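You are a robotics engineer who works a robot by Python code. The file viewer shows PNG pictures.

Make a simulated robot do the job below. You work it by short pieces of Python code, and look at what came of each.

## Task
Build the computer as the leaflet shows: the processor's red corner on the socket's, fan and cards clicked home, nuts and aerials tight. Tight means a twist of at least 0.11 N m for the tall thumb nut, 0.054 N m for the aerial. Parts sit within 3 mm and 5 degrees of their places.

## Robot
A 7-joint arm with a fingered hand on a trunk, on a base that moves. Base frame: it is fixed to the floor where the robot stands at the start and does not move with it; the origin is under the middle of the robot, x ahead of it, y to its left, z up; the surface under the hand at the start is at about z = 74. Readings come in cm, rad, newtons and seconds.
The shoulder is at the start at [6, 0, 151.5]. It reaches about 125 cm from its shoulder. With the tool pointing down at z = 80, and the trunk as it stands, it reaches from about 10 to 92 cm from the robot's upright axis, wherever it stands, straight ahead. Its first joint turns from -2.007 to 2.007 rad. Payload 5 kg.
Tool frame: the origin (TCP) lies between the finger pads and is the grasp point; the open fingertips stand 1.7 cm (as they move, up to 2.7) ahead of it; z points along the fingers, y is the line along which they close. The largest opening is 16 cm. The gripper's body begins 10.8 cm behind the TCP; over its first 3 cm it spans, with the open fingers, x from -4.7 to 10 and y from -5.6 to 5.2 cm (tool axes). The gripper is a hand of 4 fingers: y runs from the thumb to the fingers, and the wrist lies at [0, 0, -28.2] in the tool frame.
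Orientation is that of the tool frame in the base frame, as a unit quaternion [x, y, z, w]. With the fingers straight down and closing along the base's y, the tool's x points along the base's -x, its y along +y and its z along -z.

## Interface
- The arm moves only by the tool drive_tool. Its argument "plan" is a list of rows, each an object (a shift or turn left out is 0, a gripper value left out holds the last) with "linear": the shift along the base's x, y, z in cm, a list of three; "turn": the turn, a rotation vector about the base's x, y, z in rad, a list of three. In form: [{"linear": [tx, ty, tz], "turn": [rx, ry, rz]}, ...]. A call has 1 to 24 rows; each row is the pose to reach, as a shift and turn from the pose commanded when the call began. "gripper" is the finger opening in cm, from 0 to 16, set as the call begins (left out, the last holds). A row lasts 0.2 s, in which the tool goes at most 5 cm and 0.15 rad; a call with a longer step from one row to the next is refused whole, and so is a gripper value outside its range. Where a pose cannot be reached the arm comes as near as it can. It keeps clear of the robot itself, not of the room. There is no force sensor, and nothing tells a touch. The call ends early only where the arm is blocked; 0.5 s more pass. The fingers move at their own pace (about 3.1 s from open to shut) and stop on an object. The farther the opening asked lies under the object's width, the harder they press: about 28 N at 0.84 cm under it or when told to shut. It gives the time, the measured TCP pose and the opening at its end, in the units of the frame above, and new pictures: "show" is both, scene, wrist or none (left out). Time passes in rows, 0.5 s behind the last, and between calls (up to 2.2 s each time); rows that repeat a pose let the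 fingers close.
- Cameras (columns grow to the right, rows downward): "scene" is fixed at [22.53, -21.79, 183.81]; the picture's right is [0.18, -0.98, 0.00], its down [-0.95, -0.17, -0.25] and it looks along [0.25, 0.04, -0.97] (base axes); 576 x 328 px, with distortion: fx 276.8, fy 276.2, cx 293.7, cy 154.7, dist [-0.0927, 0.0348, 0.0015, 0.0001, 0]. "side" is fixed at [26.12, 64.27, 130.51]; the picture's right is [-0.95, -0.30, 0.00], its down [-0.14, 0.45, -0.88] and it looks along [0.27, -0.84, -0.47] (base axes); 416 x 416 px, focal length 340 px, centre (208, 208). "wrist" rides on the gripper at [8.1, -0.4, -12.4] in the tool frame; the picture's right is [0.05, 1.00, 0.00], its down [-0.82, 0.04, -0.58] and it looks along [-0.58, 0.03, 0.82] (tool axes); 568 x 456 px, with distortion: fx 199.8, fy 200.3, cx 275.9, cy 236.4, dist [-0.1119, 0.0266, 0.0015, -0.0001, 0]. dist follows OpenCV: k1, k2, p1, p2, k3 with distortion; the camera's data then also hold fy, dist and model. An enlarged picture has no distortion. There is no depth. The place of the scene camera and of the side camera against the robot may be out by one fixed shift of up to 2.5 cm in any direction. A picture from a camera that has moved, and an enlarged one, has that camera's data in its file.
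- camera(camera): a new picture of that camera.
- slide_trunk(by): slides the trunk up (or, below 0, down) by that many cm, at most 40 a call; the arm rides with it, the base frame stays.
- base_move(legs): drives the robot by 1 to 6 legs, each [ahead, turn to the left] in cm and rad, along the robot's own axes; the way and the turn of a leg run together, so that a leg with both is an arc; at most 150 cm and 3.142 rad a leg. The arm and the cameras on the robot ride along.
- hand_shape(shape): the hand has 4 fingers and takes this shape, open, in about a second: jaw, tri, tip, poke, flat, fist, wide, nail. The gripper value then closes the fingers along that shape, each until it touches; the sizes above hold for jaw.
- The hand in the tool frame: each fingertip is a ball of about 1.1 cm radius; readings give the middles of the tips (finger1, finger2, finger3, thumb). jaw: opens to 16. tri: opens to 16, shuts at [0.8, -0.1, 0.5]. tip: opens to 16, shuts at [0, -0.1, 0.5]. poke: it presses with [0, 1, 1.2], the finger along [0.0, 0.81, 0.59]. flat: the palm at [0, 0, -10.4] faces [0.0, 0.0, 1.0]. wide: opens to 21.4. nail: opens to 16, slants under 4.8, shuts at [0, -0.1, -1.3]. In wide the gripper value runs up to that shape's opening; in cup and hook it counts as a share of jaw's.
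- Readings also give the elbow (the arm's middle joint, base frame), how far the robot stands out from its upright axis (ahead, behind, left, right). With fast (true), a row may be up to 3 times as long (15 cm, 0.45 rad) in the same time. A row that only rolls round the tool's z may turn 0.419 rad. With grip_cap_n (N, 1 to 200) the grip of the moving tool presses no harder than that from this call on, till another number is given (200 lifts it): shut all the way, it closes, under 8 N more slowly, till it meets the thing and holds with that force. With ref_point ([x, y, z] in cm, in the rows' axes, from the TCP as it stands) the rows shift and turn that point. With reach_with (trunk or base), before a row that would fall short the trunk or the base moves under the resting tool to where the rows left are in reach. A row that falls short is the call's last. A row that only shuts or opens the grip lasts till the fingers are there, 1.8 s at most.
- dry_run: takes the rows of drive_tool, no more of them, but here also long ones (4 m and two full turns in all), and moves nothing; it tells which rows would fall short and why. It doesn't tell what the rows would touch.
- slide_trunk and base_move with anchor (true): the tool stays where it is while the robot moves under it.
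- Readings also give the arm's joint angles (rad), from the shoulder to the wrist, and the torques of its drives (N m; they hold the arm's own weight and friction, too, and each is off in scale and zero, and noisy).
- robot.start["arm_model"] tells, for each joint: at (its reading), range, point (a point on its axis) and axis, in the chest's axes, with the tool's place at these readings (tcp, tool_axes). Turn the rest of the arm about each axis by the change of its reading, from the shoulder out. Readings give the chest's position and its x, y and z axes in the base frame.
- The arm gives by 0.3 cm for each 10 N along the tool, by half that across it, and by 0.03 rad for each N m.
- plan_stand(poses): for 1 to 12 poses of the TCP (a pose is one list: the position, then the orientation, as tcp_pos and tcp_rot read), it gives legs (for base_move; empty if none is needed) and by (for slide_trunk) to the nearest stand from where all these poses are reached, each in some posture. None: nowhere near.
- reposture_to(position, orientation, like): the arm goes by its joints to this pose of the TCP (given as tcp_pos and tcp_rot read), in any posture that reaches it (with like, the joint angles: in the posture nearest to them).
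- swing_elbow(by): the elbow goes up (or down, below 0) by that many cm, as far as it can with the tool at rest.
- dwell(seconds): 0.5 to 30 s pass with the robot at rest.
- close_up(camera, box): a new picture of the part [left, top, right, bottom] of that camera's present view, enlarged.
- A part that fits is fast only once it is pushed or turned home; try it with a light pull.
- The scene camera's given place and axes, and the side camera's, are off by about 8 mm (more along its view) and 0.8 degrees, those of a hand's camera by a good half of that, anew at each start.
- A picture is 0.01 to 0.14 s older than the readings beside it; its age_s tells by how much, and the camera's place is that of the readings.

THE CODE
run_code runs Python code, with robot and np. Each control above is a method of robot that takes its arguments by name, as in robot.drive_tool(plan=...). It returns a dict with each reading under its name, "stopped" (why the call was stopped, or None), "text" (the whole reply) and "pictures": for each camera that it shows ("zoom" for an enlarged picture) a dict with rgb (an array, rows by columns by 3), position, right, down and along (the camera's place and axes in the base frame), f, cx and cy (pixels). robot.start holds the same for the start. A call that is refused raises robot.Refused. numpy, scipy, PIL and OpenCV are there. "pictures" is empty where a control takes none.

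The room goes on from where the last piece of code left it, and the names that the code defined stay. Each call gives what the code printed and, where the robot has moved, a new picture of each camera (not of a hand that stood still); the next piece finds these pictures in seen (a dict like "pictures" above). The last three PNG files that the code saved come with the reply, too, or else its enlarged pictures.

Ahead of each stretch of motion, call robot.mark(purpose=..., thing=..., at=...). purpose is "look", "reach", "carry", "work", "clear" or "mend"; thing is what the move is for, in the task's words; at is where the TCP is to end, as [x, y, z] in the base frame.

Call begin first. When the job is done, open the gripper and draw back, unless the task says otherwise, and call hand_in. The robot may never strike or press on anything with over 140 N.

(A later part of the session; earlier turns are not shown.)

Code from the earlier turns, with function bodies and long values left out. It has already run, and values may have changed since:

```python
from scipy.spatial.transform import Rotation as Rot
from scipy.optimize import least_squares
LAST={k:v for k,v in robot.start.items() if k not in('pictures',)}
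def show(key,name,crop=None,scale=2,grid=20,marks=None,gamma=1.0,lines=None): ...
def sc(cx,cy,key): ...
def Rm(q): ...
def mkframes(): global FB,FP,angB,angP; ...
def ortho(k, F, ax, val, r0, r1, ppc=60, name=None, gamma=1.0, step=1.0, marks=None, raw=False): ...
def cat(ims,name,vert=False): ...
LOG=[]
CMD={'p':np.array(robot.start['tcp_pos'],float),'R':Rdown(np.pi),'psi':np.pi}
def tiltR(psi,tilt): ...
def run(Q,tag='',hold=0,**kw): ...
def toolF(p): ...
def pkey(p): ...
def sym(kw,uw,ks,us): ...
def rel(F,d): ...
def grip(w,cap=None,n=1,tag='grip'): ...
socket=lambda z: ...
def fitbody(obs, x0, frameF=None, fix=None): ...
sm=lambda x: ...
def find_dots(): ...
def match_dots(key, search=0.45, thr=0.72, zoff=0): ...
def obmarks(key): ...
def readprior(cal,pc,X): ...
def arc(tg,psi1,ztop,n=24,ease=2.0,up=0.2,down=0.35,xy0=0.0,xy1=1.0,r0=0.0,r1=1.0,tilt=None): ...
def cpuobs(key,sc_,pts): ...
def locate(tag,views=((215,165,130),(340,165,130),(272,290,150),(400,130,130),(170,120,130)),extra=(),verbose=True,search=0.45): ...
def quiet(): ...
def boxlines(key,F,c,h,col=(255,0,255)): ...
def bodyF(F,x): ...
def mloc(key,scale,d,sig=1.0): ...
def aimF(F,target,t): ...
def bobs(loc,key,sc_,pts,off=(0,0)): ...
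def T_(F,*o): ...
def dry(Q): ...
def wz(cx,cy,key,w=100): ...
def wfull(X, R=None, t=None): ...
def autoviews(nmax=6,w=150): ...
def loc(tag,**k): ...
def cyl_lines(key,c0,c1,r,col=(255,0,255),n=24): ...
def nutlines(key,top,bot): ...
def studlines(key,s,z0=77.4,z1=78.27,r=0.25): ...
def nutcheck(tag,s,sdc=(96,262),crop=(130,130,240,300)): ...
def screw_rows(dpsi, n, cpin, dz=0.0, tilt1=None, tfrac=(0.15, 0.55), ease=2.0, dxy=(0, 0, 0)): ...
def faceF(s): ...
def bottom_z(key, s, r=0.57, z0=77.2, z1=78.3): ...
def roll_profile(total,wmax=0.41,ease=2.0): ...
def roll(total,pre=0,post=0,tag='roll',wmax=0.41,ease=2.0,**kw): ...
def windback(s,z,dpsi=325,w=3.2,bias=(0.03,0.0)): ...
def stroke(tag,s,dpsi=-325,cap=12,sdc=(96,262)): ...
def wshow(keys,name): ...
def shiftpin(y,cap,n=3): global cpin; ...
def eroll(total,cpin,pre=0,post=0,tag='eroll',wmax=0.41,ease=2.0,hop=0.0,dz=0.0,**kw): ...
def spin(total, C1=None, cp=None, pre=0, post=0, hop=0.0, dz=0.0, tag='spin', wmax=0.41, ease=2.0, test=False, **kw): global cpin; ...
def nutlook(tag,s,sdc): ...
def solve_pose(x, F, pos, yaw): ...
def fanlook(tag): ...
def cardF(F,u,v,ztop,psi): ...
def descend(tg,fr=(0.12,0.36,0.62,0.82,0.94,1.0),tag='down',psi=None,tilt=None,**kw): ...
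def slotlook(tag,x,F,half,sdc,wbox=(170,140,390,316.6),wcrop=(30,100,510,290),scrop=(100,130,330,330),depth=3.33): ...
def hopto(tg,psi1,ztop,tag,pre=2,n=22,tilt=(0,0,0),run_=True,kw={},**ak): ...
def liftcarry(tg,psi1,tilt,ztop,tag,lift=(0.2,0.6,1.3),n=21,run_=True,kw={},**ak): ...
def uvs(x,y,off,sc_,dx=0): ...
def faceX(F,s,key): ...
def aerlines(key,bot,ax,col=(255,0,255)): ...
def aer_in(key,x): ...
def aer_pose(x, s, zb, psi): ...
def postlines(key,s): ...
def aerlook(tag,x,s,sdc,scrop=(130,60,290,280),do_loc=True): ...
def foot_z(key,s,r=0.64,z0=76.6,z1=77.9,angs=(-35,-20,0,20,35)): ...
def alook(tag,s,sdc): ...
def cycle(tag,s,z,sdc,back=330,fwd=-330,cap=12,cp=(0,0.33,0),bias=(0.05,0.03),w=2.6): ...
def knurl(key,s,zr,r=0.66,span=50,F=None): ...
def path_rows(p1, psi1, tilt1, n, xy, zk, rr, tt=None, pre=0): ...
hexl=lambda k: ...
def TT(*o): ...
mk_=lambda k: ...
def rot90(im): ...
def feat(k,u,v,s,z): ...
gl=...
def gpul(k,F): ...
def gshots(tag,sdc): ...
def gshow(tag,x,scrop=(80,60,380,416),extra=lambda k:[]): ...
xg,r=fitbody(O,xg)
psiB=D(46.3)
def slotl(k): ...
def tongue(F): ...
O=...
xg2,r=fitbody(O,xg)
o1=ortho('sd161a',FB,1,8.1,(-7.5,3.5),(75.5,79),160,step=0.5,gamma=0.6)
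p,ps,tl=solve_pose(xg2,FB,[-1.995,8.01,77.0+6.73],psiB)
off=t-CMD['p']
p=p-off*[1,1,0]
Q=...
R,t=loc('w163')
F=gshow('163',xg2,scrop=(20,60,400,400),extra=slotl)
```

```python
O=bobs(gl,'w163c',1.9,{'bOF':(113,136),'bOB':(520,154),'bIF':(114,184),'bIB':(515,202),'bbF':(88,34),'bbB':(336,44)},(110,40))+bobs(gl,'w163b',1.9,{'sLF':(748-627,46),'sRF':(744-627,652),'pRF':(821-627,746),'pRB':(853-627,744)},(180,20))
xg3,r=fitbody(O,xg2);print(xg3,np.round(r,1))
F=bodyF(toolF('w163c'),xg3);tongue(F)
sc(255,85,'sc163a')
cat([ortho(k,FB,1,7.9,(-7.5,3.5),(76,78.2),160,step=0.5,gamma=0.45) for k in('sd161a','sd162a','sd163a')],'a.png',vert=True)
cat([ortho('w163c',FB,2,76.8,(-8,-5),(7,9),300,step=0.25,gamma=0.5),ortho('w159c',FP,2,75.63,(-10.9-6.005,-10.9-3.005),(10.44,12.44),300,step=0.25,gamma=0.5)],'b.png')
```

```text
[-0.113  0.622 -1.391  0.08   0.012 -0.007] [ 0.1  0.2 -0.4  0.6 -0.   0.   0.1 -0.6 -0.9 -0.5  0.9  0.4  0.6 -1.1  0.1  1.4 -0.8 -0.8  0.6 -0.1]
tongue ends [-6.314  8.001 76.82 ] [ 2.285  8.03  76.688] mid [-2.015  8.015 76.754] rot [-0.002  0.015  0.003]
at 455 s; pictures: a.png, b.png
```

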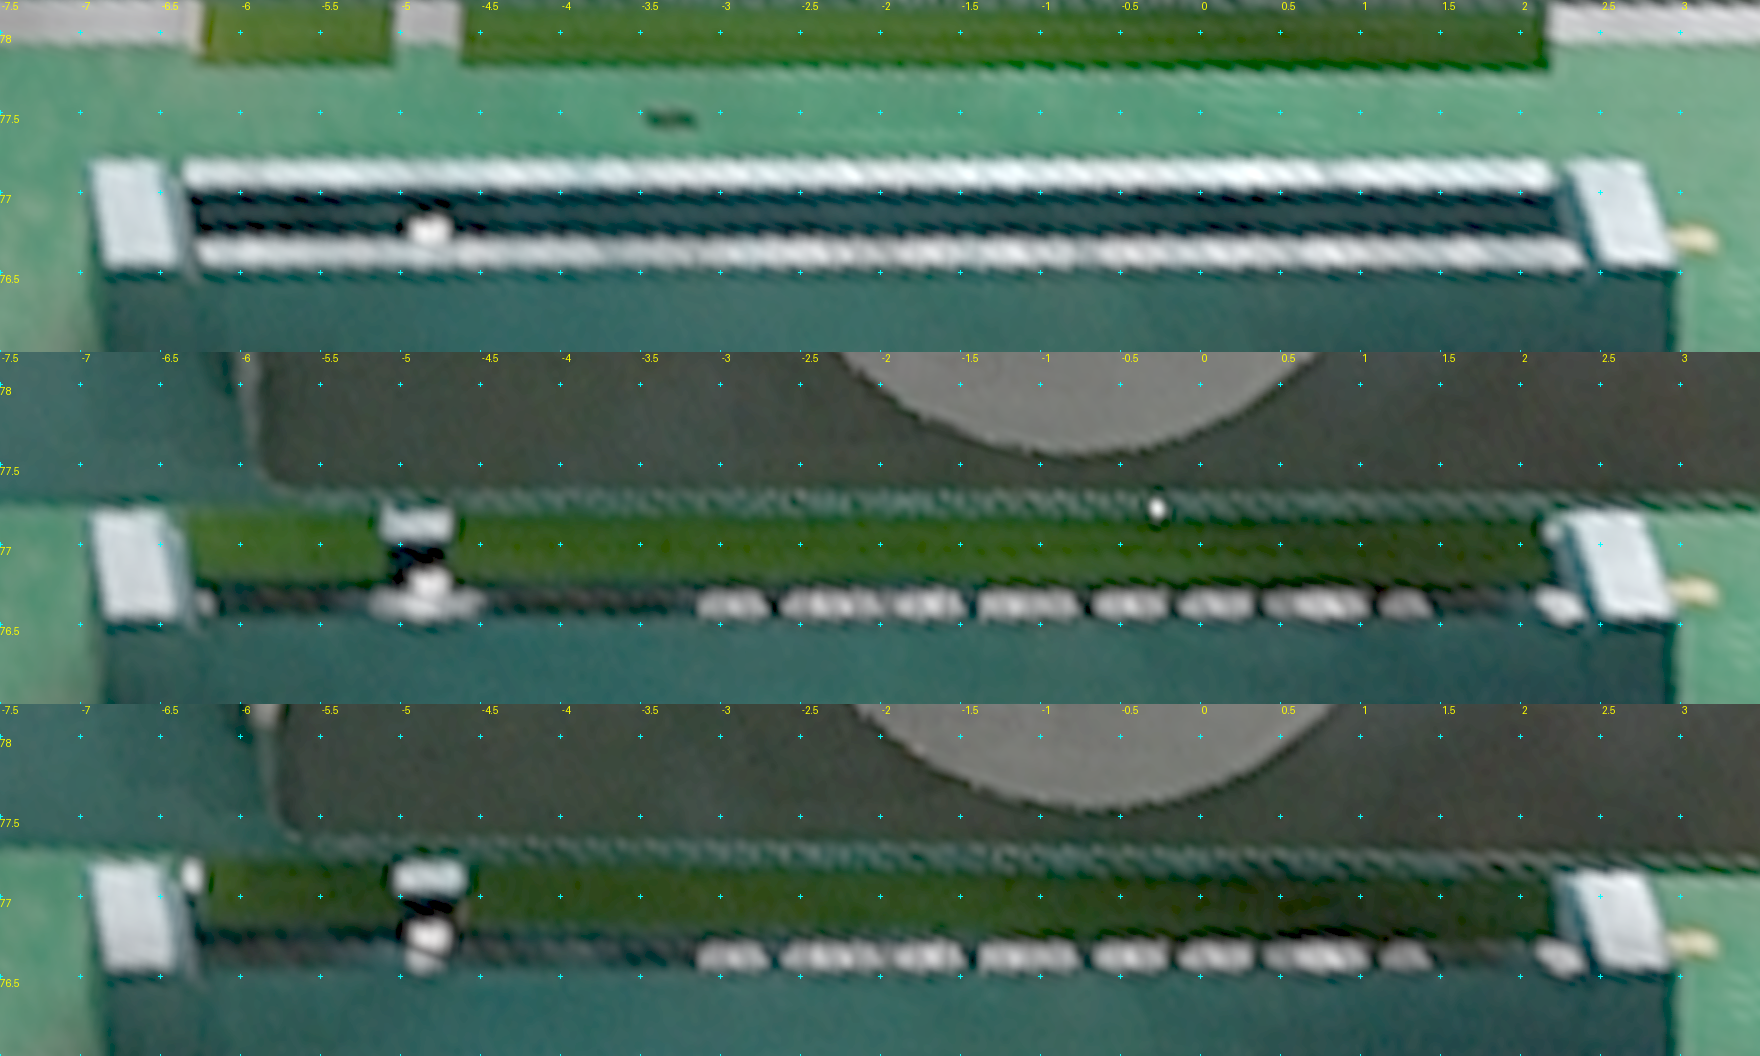

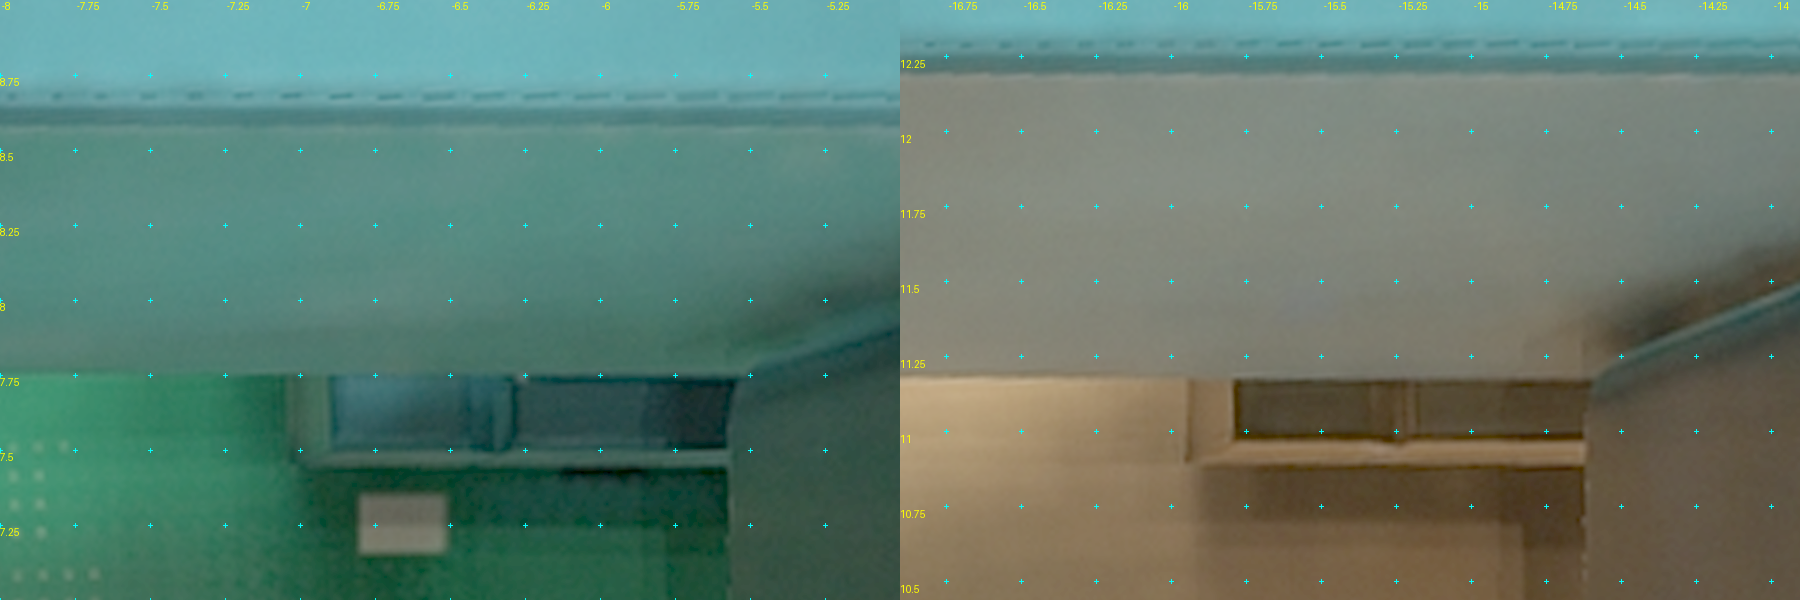

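```python
Q=np.array([np.r_[rel(FB,np.array([0,-0.03,-0.45])*f),CMD['psi'],CMD['tilt']] for f in (0.2,0.55,0.85,1)])
run(Q,'gpu in')
R,t=loc('w164');gshots('164',(115,240))
F=gshow('164',xg3,scrop=(20,60,400,400),extra=slotl);tongue(F)
cat([ortho(k,FB,1,7.74,(-10,6),(76,78.2),110,step=0.5,gamma=0.45) for k in('sd163a','sd164a')],'b.png',vert=True)
```

```text
t 456.0 stop None tcp [76.46, -3.94, 81.79] err [-0.037  0.057  0.424] rot err [ 0.001 -0.004 -0.   ] psi 46.1 gap 1.44
  tips [[2.97, 1.57, 0.57], [-0.01, 1.53, 0.63], [-3.03, 1.57, 0.63], [-0.01, -2.09, 0.41]] 
  q [-0.503, 1.728, -0.831, 1.332, -1.559, -0.74, 3.007] tau [0.33, -43.45, -3.53, 1.61, 0.19, 0.42, -0.12] chest [0.05, 0.01, 152.0]
locate 36 dots rms 0.59 B: [-2.044  7.412 81.834] true-cmd [-0.02  -0.116  0.468] rot(B axes, mrad) [ 1.6  4.5 -0.2] corr [ 0.04   0.143 -0.042 -0.    -0.    -0.001]
tongue ends [-6.33   7.904 76.609] [ 2.269  7.929 76.471] mid [-2.03   7.917 76.54 ] rot [-0.001  0.016  0.003]
at 456 s; pictures: scene, wrist, side, a.png, b.png
```

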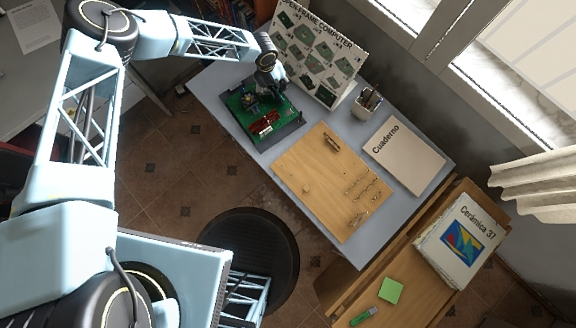

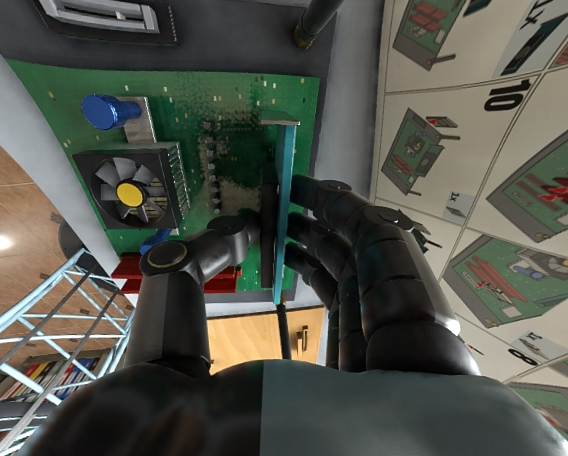

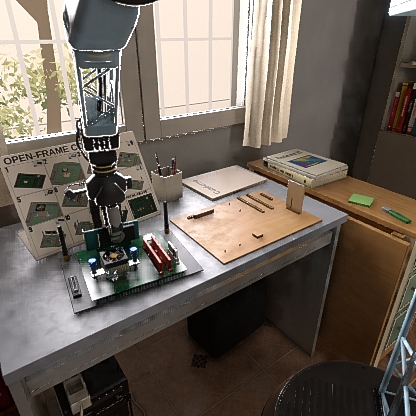

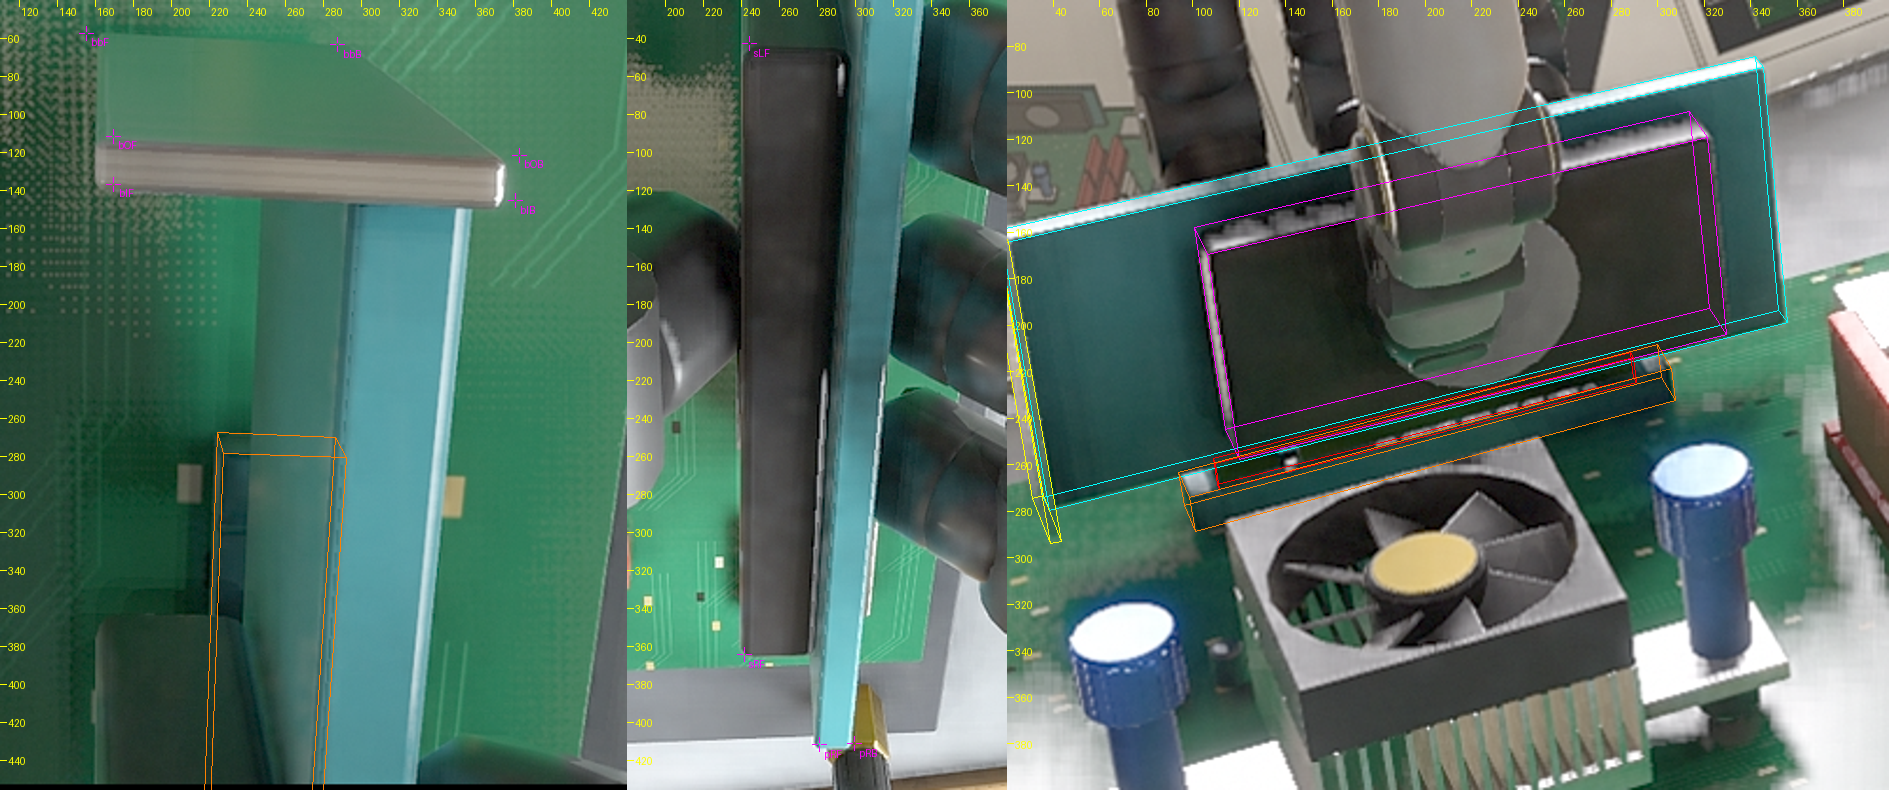

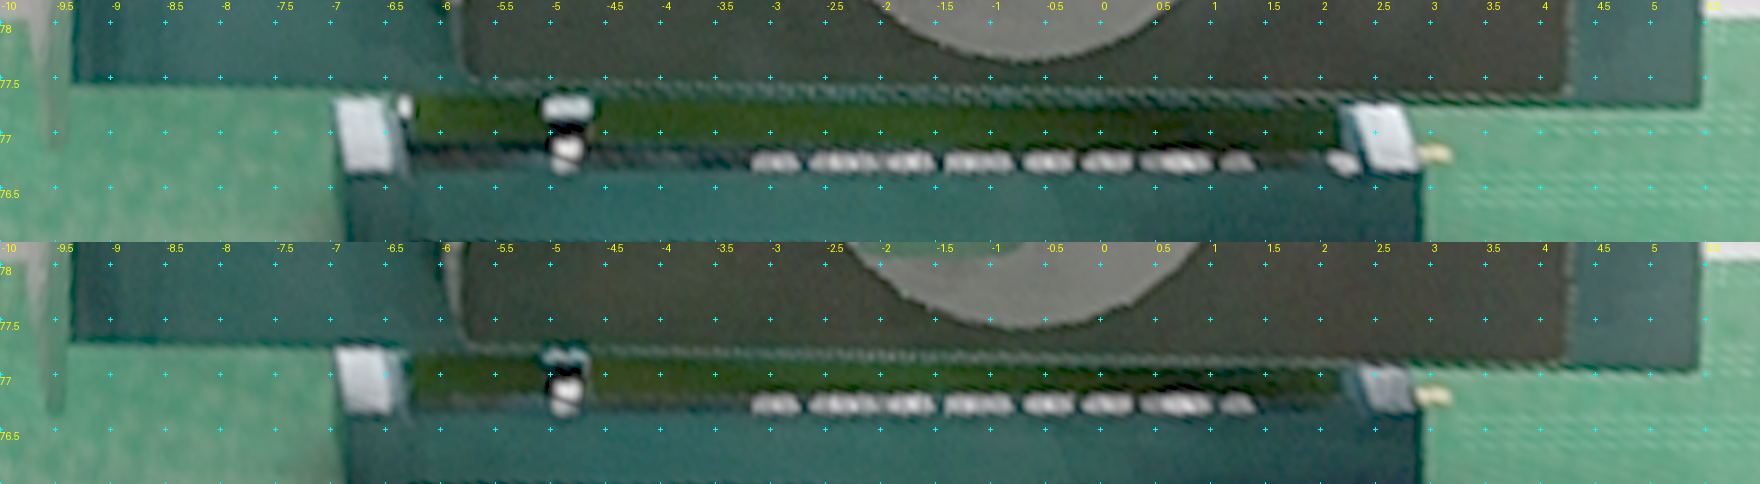

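```python
for i in (85,86,87,88,91,92,93,101,102,103,104,109,110,111,118,119,120,len(LOG)-4,len(LOG)-3,len(LOG)-2,len(LOG)-1):
    tag,l,p,R=LOG[i];print(i,tag.ljust(12),'err FB',np.round((np.array(l['tcp_pos'])-p)@FB[1],2),'rot',np.round(1000*Rot.from_matrix(Rm(l['tcp_rot'])@R.T).as_rotvec()@FB[1],0),'tau2',l['joint torques'][1],'q',l['joint angles'])
```

```text
85 carry fan    err FB [0.1  0.26 0.12] rot [-4.  3. -4.] tau2 -47.13 q [-0.614, 1.646, -0.754, 1.485, -1.569, -0.773, -0.182]
86 fan near     err FB [0.04 0.11 0.12] rot [ 0.  1. -1.] tau2 -46.55 q [-0.614, 1.651, -0.738, 1.487, -1.532, -0.749, -0.215]
87 press fan    err FB [-0.11  0.05  0.55] rot [-3.  4.  1.] tau2 -40.48 q [-0.607, 1.66, -0.737, 1.475, -1.534, -0.749, -0.213]
88 press fan    err FB [-0.13  0.13  0.83] rot [-2.  6. -1.] tau2 -37.4 q [-0.606, 1.662, -0.735, 1.471, -1.532, -0.747, -0.216]
91 fan again    err FB [-0.19  0.09  0.15] rot [ 2. -0. -3.] tau2 -47.35 q [-0.62, 1.651, -0.747, 1.491, -1.531, -0.757, -0.215]
92 set fan      err FB [-0.16  0.12  0.42] rot [-1.  2.  2.] tau2 -38.18 q [-0.607, 1.656, -0.742, 1.48, -1.524, -0.759, -0.232]
93 press fan    err FB [-0.23  0.26  1.6 ] rot [-1.  6.  2.] tau2 -22.6 q [-0.599, 1.662, -0.74, 1.47, -1.52, -0.759, -0.241]
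101 carry ram1   err FB [-0.05  0.22 -0.06] rot [1. 2. 2.] tau2 -45.5 q [-0.346, 1.517, -0.469, 1.693, -1.415, -0.475, 2.48]
102 ram1 in      err FB [-0.11  0.22  0.28] rot [ 1.  2. -1.] tau2 -40.91 q [-0.342, 1.531, -0.463, 1.674, -1.415, -0.468, 2.492]
103 press ram1   err FB [-0.04  0.3   0.59] rot [5. 5. 2.] tau2 -36.63 q [-0.339, 1.536, -0.461, 1.674, -1.4, -0.466, 2.473]
104 press ram1   err FB [-0.09  0.41  0.77] rot [4. 2. 2.] tau2 -33.58 q [-0.332, 1.548, -0.457, 1.655, -1.431, -0.469, 2.503]
109 carry ram2   err FB [0.   0.08 0.15] rot [4. 5. 0.] tau2 -45.85 q [-0.391, 1.536, -0.49, 1.646, -1.478, -0.487, 2.606]
110 ram2 in      err FB [-0.06  0.13  0.23] rot [ 2.  1. -3.] tau2 -41.26 q [-0.384, 1.55, -0.487, 1.63, -1.473, -0.483, 2.606]
111 press ram2   err FB [-0.    0.32  0.63] rot [ 6.  7. -3.] tau2 -32.02 q [-0.375, 1.571, -0.482, 1.604, -1.485, -0.487, 2.62]
118 carry plug   err FB [-0.25  0.07 -0.05] rot [0. 0. 2.] tau2 -43.77 q [-0.513, 1.62, -0.635, 1.754, -1.255, -0.675, -0.658]
119 plug in      err FB [-0.15  0.12  0.36] rot [1. 2. 4.] tau2 -38.89 q [-0.51, 1.632, -0.63, 1.742, -1.246, -0.672, -0.661]
120 press plug   err FB [-0.16  0.38  0.88] rot [2. 4. 4.] tau2 -31.18 q [-0.504, 1.648, -0.623, 1.723, -1.241, -0.665, -0.66]
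158 carry gpu    err FB [-0.09  0.36 -0.03] rot [-2. -1. -3.] tau2 -50.91 q [-0.435, 1.635, -0.698, 1.36, -1.695, -0.611, 3.002]
159 gpu near     err FB [-0.13  0.17 -0.12] rot [ 1.  1. -0.] tau2 -48.17 q [-0.515, 1.723, -0.843, 1.344, -1.555, -0.754, 3.009]
160 gpu in       err FB [-0.18 -0.    0.23] rot [ 0.  4. -0.] tau2 -46.0 q [-0.503, 1.724, -0.833, 1.333, -1.562, -0.744, 3.009]
161 gpu in       err FB [-0.02 -0.07  0.42] rot [ 2.  3. -0.] tau2 -43.45 q [-0.503, 1.728, -0.831, 1.332, -1.559, -0.74, 3.007]
at 456 s; pictures: none, as the robot has not moved
```

```python
robot.mark(purpose='work',thing='graphics card',at=[float(x) for x in rel(FB,[0,0,-0.4])])
p_in=CMD['p'].copy();t0=CMD['tilt'].copy();t1=t0+[0,-0.008,0]
print('pitch change about v',Rot.from_matrix(tiltR(CMD['psi'],t1)@CMD['R'].T).as_rotvec()@FB[1])
Q=np.array([np.r_[rel(FB,np.array([-0.02,0.0,-1.3])*f),CMD['psi'],t0+(t1-t0)*min(1,2*f)] for f in (0,0,0.1,0.3,0.52,0.74,0.92,1,1)])
run(Q,'press gpu',gripper=0,grip_cap_n=28)
R,t=loc('w165');gshots('165',(115,240))
F=gshow('165',xg3,scrop=(20,60,400,400),extra=slotl);tongue(F)
cat([ortho(k,FB,1,7.74,(-10,6),(76,78.2),110,step=0.5,gamma=0.45) for k in('sd164a','sd165a')],'b.png',vert=True)
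```

```text
pitch change about v [-0.    -0.008 -0.   ]
t 457.4 stop None tcp [76.69, -3.97, 81.74] err [0.179 0.012 1.674] rot err [ 0.006 -0.009  0.   ] psi 46.1 gap 1.49
  tips [[2.97, 1.57, 0.57], [-0.01, 1.53, 0.63], [-3.0, 1.5, 0.47], [-0.05, -2.05, 0.39]] 
  q [-0.503, 1.731, -0.831, 1.328, -1.559, -0.738, 3.011] tau [-1.74, -43.92, -4.06, 0.2, 0.76, 0.2, -0.15] chest [-0.1, 0.1, 152.08]
locate 36 dots rms 0.59 B: [-2.051  7.401 81.7  ] true-cmd [-0.007 -0.127  1.634] rot(B axes, mrad) [ 1.3 12.6  0.8] corr [-0.031 -0.012 -0.017  0.    -0.     0.002]
tongue ends [-6.338  7.887 76.475] [ 2.261  7.919 76.336] mid [-2.038  7.903 76.405] rot [-0.001  0.016  0.004]
at 457 s; pictures: scene, wrist, side, a.png, b.png
```

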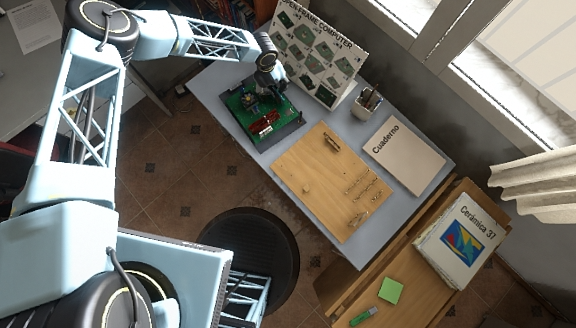

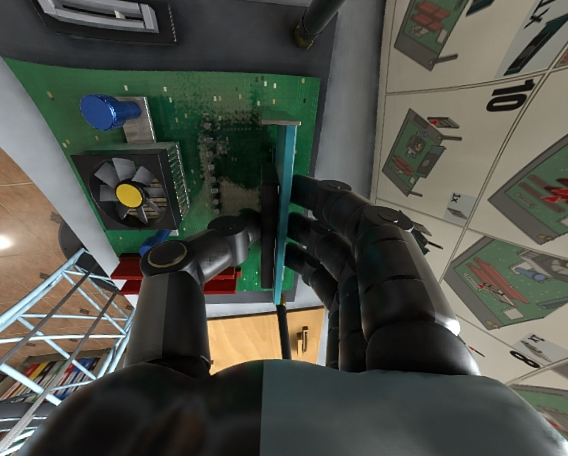

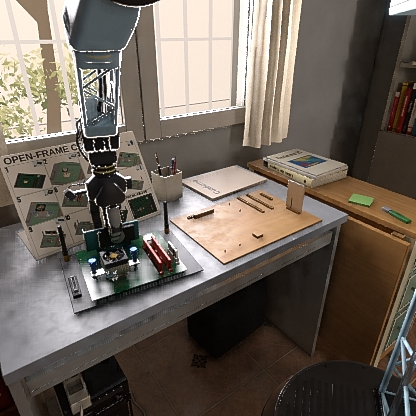

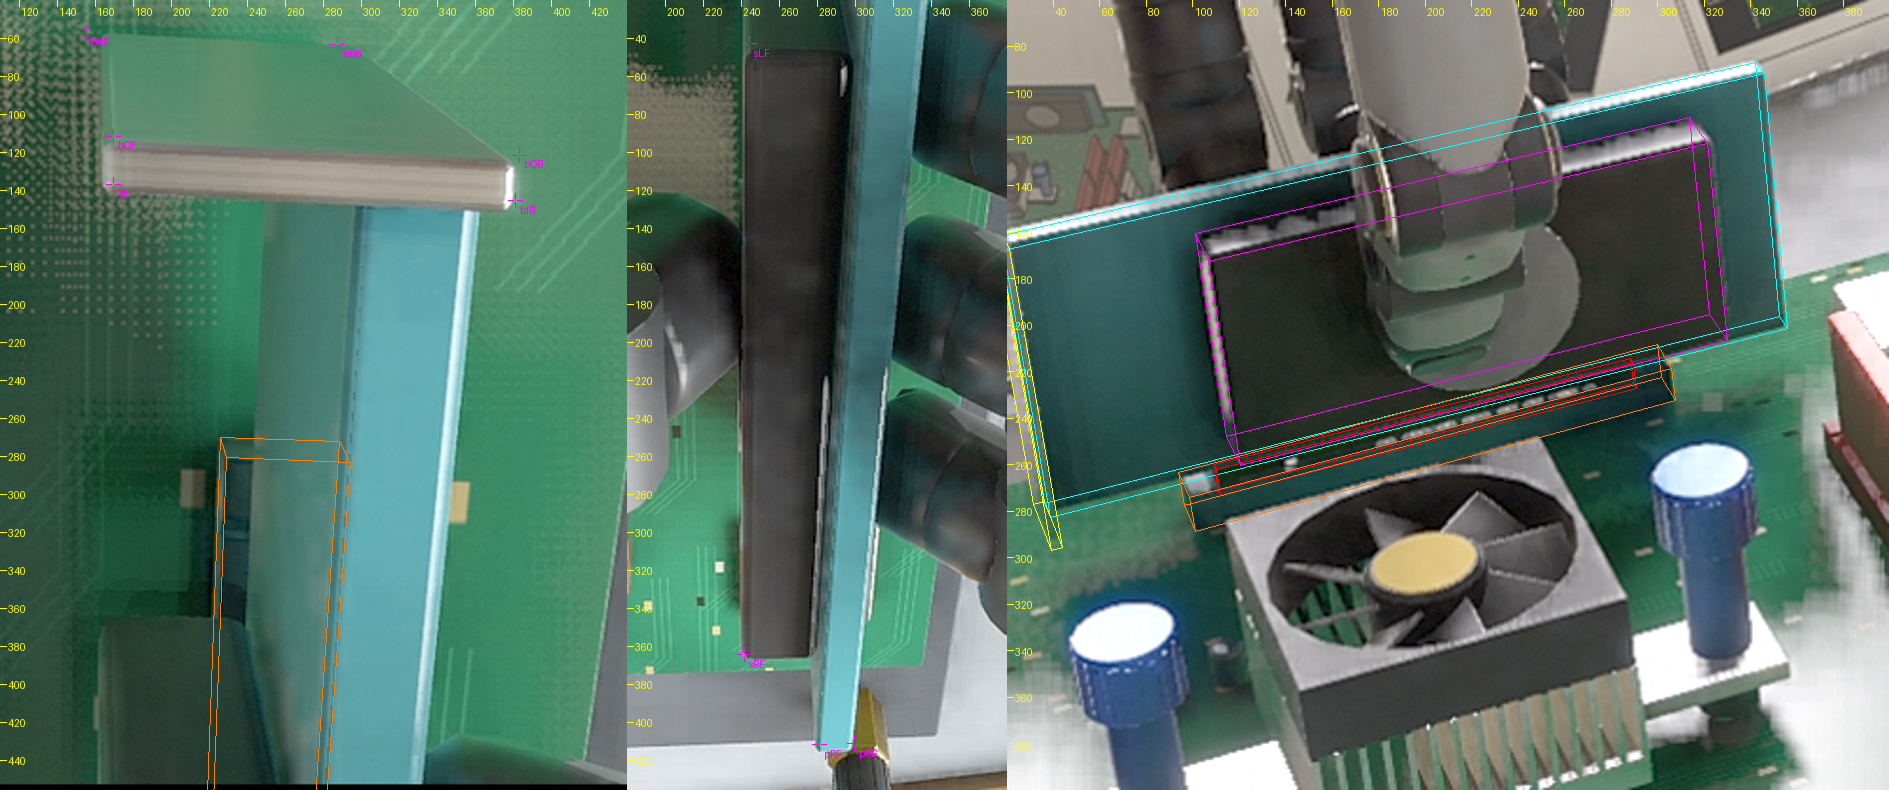

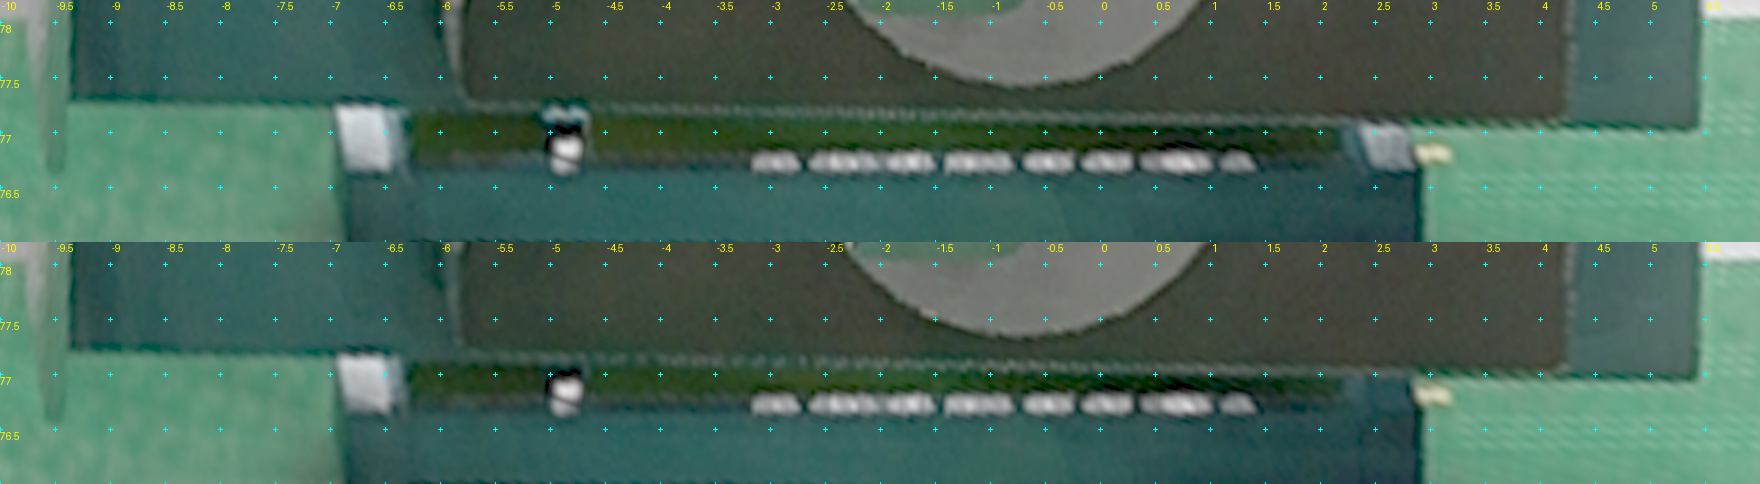

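```python
print(LAST['text'] if 'text' in LAST else LAST)
for i in (-2,-3,-4,-5): print('---',LOG[i][0],LOG[i][1].get('text','')[:400])
```

```text
t: 457.4
tcp_pos: [76.69, -3.97, 81.74]
tcp_rot: [0.92, 0.391, 0.017, 0.036]
finger_gap: 1.49
shape: jaw
fingertips: [[2.97, 1.57, 0.57], [-0.01, 1.53, 0.63], [-3.0, 1.5, 0.47], [-0.05, -2.05, 0.39]]
joint angles: [-0.503, 1.731, -0.831, 1.328, -1.559, -0.738, 3.011]
joint torques: [-1.74, -43.92, -4.06, 0.2, 0.76, 0.2, -0.15]
elbow: [50.36, 20.66, 141.0]
out of reach, approached as far as the arm can: row 5 (row 5: joint 7 at its end (1 is at the shoulder); short by 0.5 cm and 0.017 rad)
joints allow a turn about the tool's z of: [0.0, -5.934]
trunk travel left (down, up): [-87.4, 11.6]
robot x, y, heading: [0.06, -0.11, 0.002]
stands out: [84.1, 31.0, 35.0, 35.0]
chest position: [-0.1, 0.1, 152.08]
chest axes: [[1.0, -0.0001, 0.0006], [0.0001, 1.0, -0.0006], [-0.0006, 0.0006, 1.0]]
--- gpu in t: 456.0
tcp_pos: [76.46, -3.94, 81.79]
tcp_rot: [0.92, 0.391, 0.017, 0.036]
finger_gap: 1.44
shape: jaw
fingertips: [[2.97, 1.57, 0.57], [-0.01, 1.53, 0.63], [-3.03, 1.57, 0.63], [-0.01, -2.09, 0.41]]
joint angles: [-0.503, 1.728, -0.831, 1.332, -1.559, -0.74, 3.007]
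joint torques: [0.33, -43.45, -3.53, 1.61, 0.19, 0.42, -0.12]
elbow: [50.28, 20.67, 141.16]
joints allow a turn about the tool's z 
--- gpu in t: 455.2
tcp_pos: [76.64, -3.89, 82.05]
tcp_rot: [0.92, 0.391, 0.017, 0.035]
finger_gap: 1.43
shape: jaw
fingertips: [[2.97, 1.57, 0.57], [-0.03, 1.61, 0.68], [-3.03, 1.57, 0.63], [-0.01, -2.09, 0.41]]
joint angles: [-0.503, 1.724, -0.833, 1.333, -1.562, -0.744, 3.009]
joint torques: [-1.16, -46.0, -6.29, 1.03, 0.27, 0.3, -0.25]
elbow: [50.61, 20.88, 141.46]
joints allow a turn about the tool's z 
--- gpu near t: 453.7
tcp_pos: [76.65, -3.81, 82.2]
tcp_rot: [0.92, 0.391, 0.016, 0.036]
finger_gap: 1.43
shape: jaw
fingertips: [[3.02, 1.57, 0.56], [-0.03, 1.61, 0.68], [-3.03, 1.57, 0.63], [-0.01, -2.09, 0.41]]
joint angles: [-0.515, 1.723, -0.843, 1.344, -1.555, -0.754, 3.009]
joint torques: [-1.14, -48.17, -8.34, 2.08, -0.02, 0.38, -0.09]
elbow: [50.28, 21.52, 141.36]
joints allow a turn about the tool's 
--- carry gpu t: 452.5
tcp_pos: [76.85, -4.12, 82.84]
tcp_rot: [0.919, 0.391, 0.02, 0.044]
finger_gap: 1.43
shape: jaw
fingertips: [[3.02, 1.57, 0.56], [-0.03, 1.61, 0.68], [-3.03, 1.57, 0.63], [-0.01, -2.09, 0.41]]
joint angles: [-0.435, 1.635, -0.698, 1.36, -1.695, -0.611, 3.002]
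joint torques: [-0.85, -50.91, -5.07, 0.91, 0.04, 0.41, -0.06]
elbow: [52.2, 18.19, 145.7]
joints allow a turn about the tool's z o
at 457 s; pictures: none, as the robot has not moved
```

```python
r=robot.dry_run(plan=[dict(linear=[0,0,0],turn=[0,0,0])]);print(r['text']);print({k:v for k,v in r.items() if k not in('text','pictures')})
AM=robot.start['arm_model']
def fk(q,chest=None):
    R=np.array(AM['tool_axes']).T.copy();p=np.array(AM['tcp'],float);el=np.array(AM['point'][3],float)
    for j in range(6,-1,-1):
        a=np.array(AM['axis'][j]);a=a/np.linalg.norm(a);c=np.array(AM['point'][j]);Rj=Rot.from_rotvec(a*(q[j]-AM['at'][j])).as_matrix()
        p=c+Rj@(p-c);R=Rj@R
        if j<3: el=c+Rj@(el-c)
    ch=np.array(LAST['chest position']) if chest is None else chest
    return p+ch,R,el+ch
q0=np.array(LAST['joint angles']);p0,R0,e0=fk(q0);print(p0,LAST['tcp_pos'],e0,LAST['elbow'])
def ik(p,R,q3,q0,chest=None):
    def res(y):
        q=np.r_[y[:2],q3,y[2:]];P,RR,_=fk(q,chest);return np.r_[P-p,30*Rot.from_matrix(RR@R.T).as_rotvec()]
    y=least_squares(res,np.delete(q0,2)).x;q=np.r_[y[:2],q3,y[2:]];return q,fk(q,chest)[2]
for q3 in (-0.3,-0.5,-0.7,-0.83,-1.0,-1.2,-1.4):
    q,e=ik(p0,R0,q3,q0);print(np.round(q,3),np.round(e,1))
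for dz in (-10,-5,5):
    q,e=ik(p0,R0,-0.83,q0,np.array(LAST['chest position'])+[0,0,dz]);print(dz,np.round(q,3),np.round(e,1))
for nm,d in [('down',(0,0,0,-1.3)),('yaw',(0,0,0.02,0)),('u',(0.02,0,0,0)),('v',(0,0.02,0,0))]:
    q,e=ik(p0+[0,0,d[3]],Rot.from_rotvec(FB[1]@np.array(d[:3])).as_matrix()@R0,q0[2],q0);print(nm,np.round(q-q0,3))
```

```text
every row is in reach
fingertips at the last pose, as now bent (base frame): [[79.8, -2.8, 80.8], [77.7, -5.0, 80.7], [75.7, -7.2, 80.8], [75.2, -2.6, 80.7]]
{'stopped': None, 'every row is in reach': '', 'fingertips at the last pose, as now bent (base frame)': [[79.8, -2.8, 80.8], [77.7, -5.0, 80.7], [75.7, -7.2, 80.8], [75.2, -2.6, 80.7]]}
[76.541 -3.901 81.636] [76.69, -3.97, 81.74] [ 50.211  20.879 141.23 ] [50.36, 20.66, 141.0]
[-0.17   1.518 -0.3    1.328 -2.359 -0.34   3.323] [ 55.5   7.4 150.6]
[-0.303  1.574 -0.5    1.328 -1.967 -0.47   3.103] [ 54.2  13.1 148.1]
[-0.428  1.66  -0.7    1.328 -1.701 -0.627  3.021] [ 52.   18.1 144.4]
[-0.502  1.73  -0.83   1.328 -1.56  -0.737  3.011] [ 50.2  20.9 141.3]
[-0.589  1.84  -1.     1.328 -1.393 -0.886  3.03 ] [ 47.4  23.5 136.5]
[-0.669  1.989 -1.2    1.328 -1.209 -1.059  3.088] [ 43.7  24.9 130.4]
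[-0.719  2.147 -1.4    1.328 -1.031 -1.218  3.173] [ 39.9  24.2 124.3]
-10 [-0.527  1.547 -0.83   1.499 -1.645 -0.756  2.968] [ 50.7  22.5 140.3]
-5 [-0.518  1.64  -0.83   1.42  -1.594 -0.75   2.981] [ 50.6  21.9 140.7]
5 [-0.479  1.82  -0.83   1.219 -1.549 -0.717  3.058] [ 49.7  19.3 141.9]
down [ 0.005  0.023  0.    -0.027  0.005  0.004  0.01 ]
yaw [ 0.    -0.     0.     0.001  0.003 -0.    -0.023]
u [-0.011  0.     0.     0.013  0.017  0.02  -0.01 ]
v [ 0.001 -0.     0.     0.012  0.042 -0.004 -0.038]
at 457 s; pictures: scene, wrist, side
```

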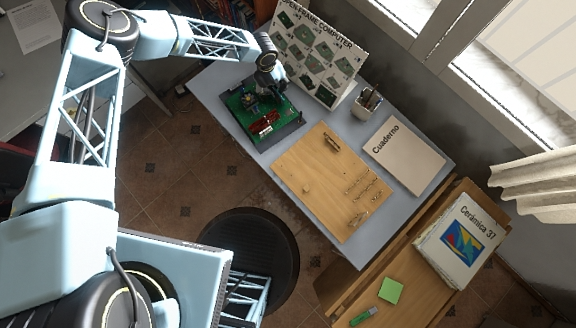

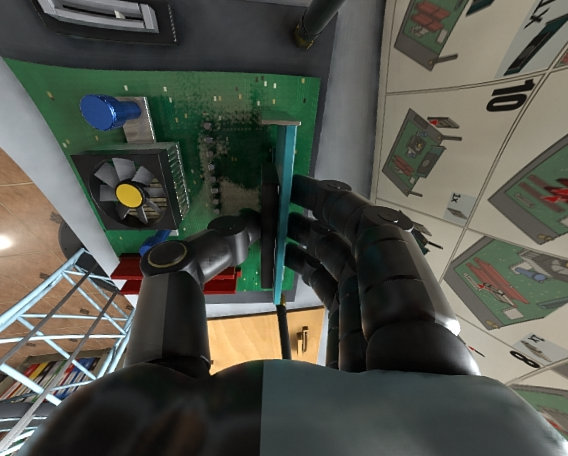

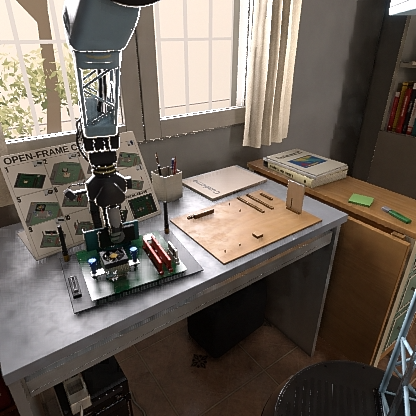

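```python
CMD['tilt']=t0.copy();CMD['R']=tiltR(CMD['psi'],t0);CMD['p']=p_in+[0,0,-0.17]
print(np.round(CMD['p']+np.array(LAST['fingertips'])@CMD['R'].T,2))
ps0=CMD['psi']
Q=np.array([np.r_[rel(FB,np.array([0.05,0.02,-1.15])*f),ps0+0.017*min(1,0.3+f),t0] for f in (0.1,0.3,0.52,0.74,0.92,1,1)])
assert dry(Q)
out=run(Q,'press gpu');print([s for s in out['text'].split('\n') if 'reach' in s])
R,t=loc('w166');gshots('166',(115,240))
F=gshow('166',xg3,scrop=(20,60,400,400),extra=slotl);tongue(F)
cat([ortho(k,FB,1,7.74,(-10,6),(76,78.2),110,step=0.5,gamma=0.45) for k in('sd165a','sd166a')],'b.png',vert=True)
```

```text
[[79.72 -2.97 80.75]
 [77.62 -5.1  80.69]
 [75.52 -7.22 80.84]
 [75.01 -2.64 80.65]]
every row is in reach
t 458.8 stop None tcp [76.8, -3.95, 81.26] err [0.323 0.097 1.214] rot err [-0.001 -0.006  0.001] psi 47.0 gap 1.65
  tips [[2.97, 1.57, 0.57], [-0.05, 1.51, 0.47], [-3.0, 1.5, 0.47], [0.01, -2.01, 0.3]] 
  q [-0.499, 1.738, -0.829, 1.314, -1.56, -0.737, 2.998] tau [0.23, -31.09, 1.33, 2.91, -0.05, 0.68, -0.17] chest [-0.16, 0.09, 152.11]
[]
locate 38 dots rms 0.60 B: [-2.155  7.501 81.343] true-cmd [-0.18  -0.047  1.297] rot(B axes, mrad) [3.1 4.2 1.3] corr [ 0.072  0.086  0.045  0.    -0.001  0.002]
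tongue ends [-6.447  7.921 76.116] [ 2.15   8.106 75.982] mid [-2.148  8.014 76.049] rot [0.001 0.016 0.022]
at 459 s; pictures: scene, wrist, side, a.png, b.png
```

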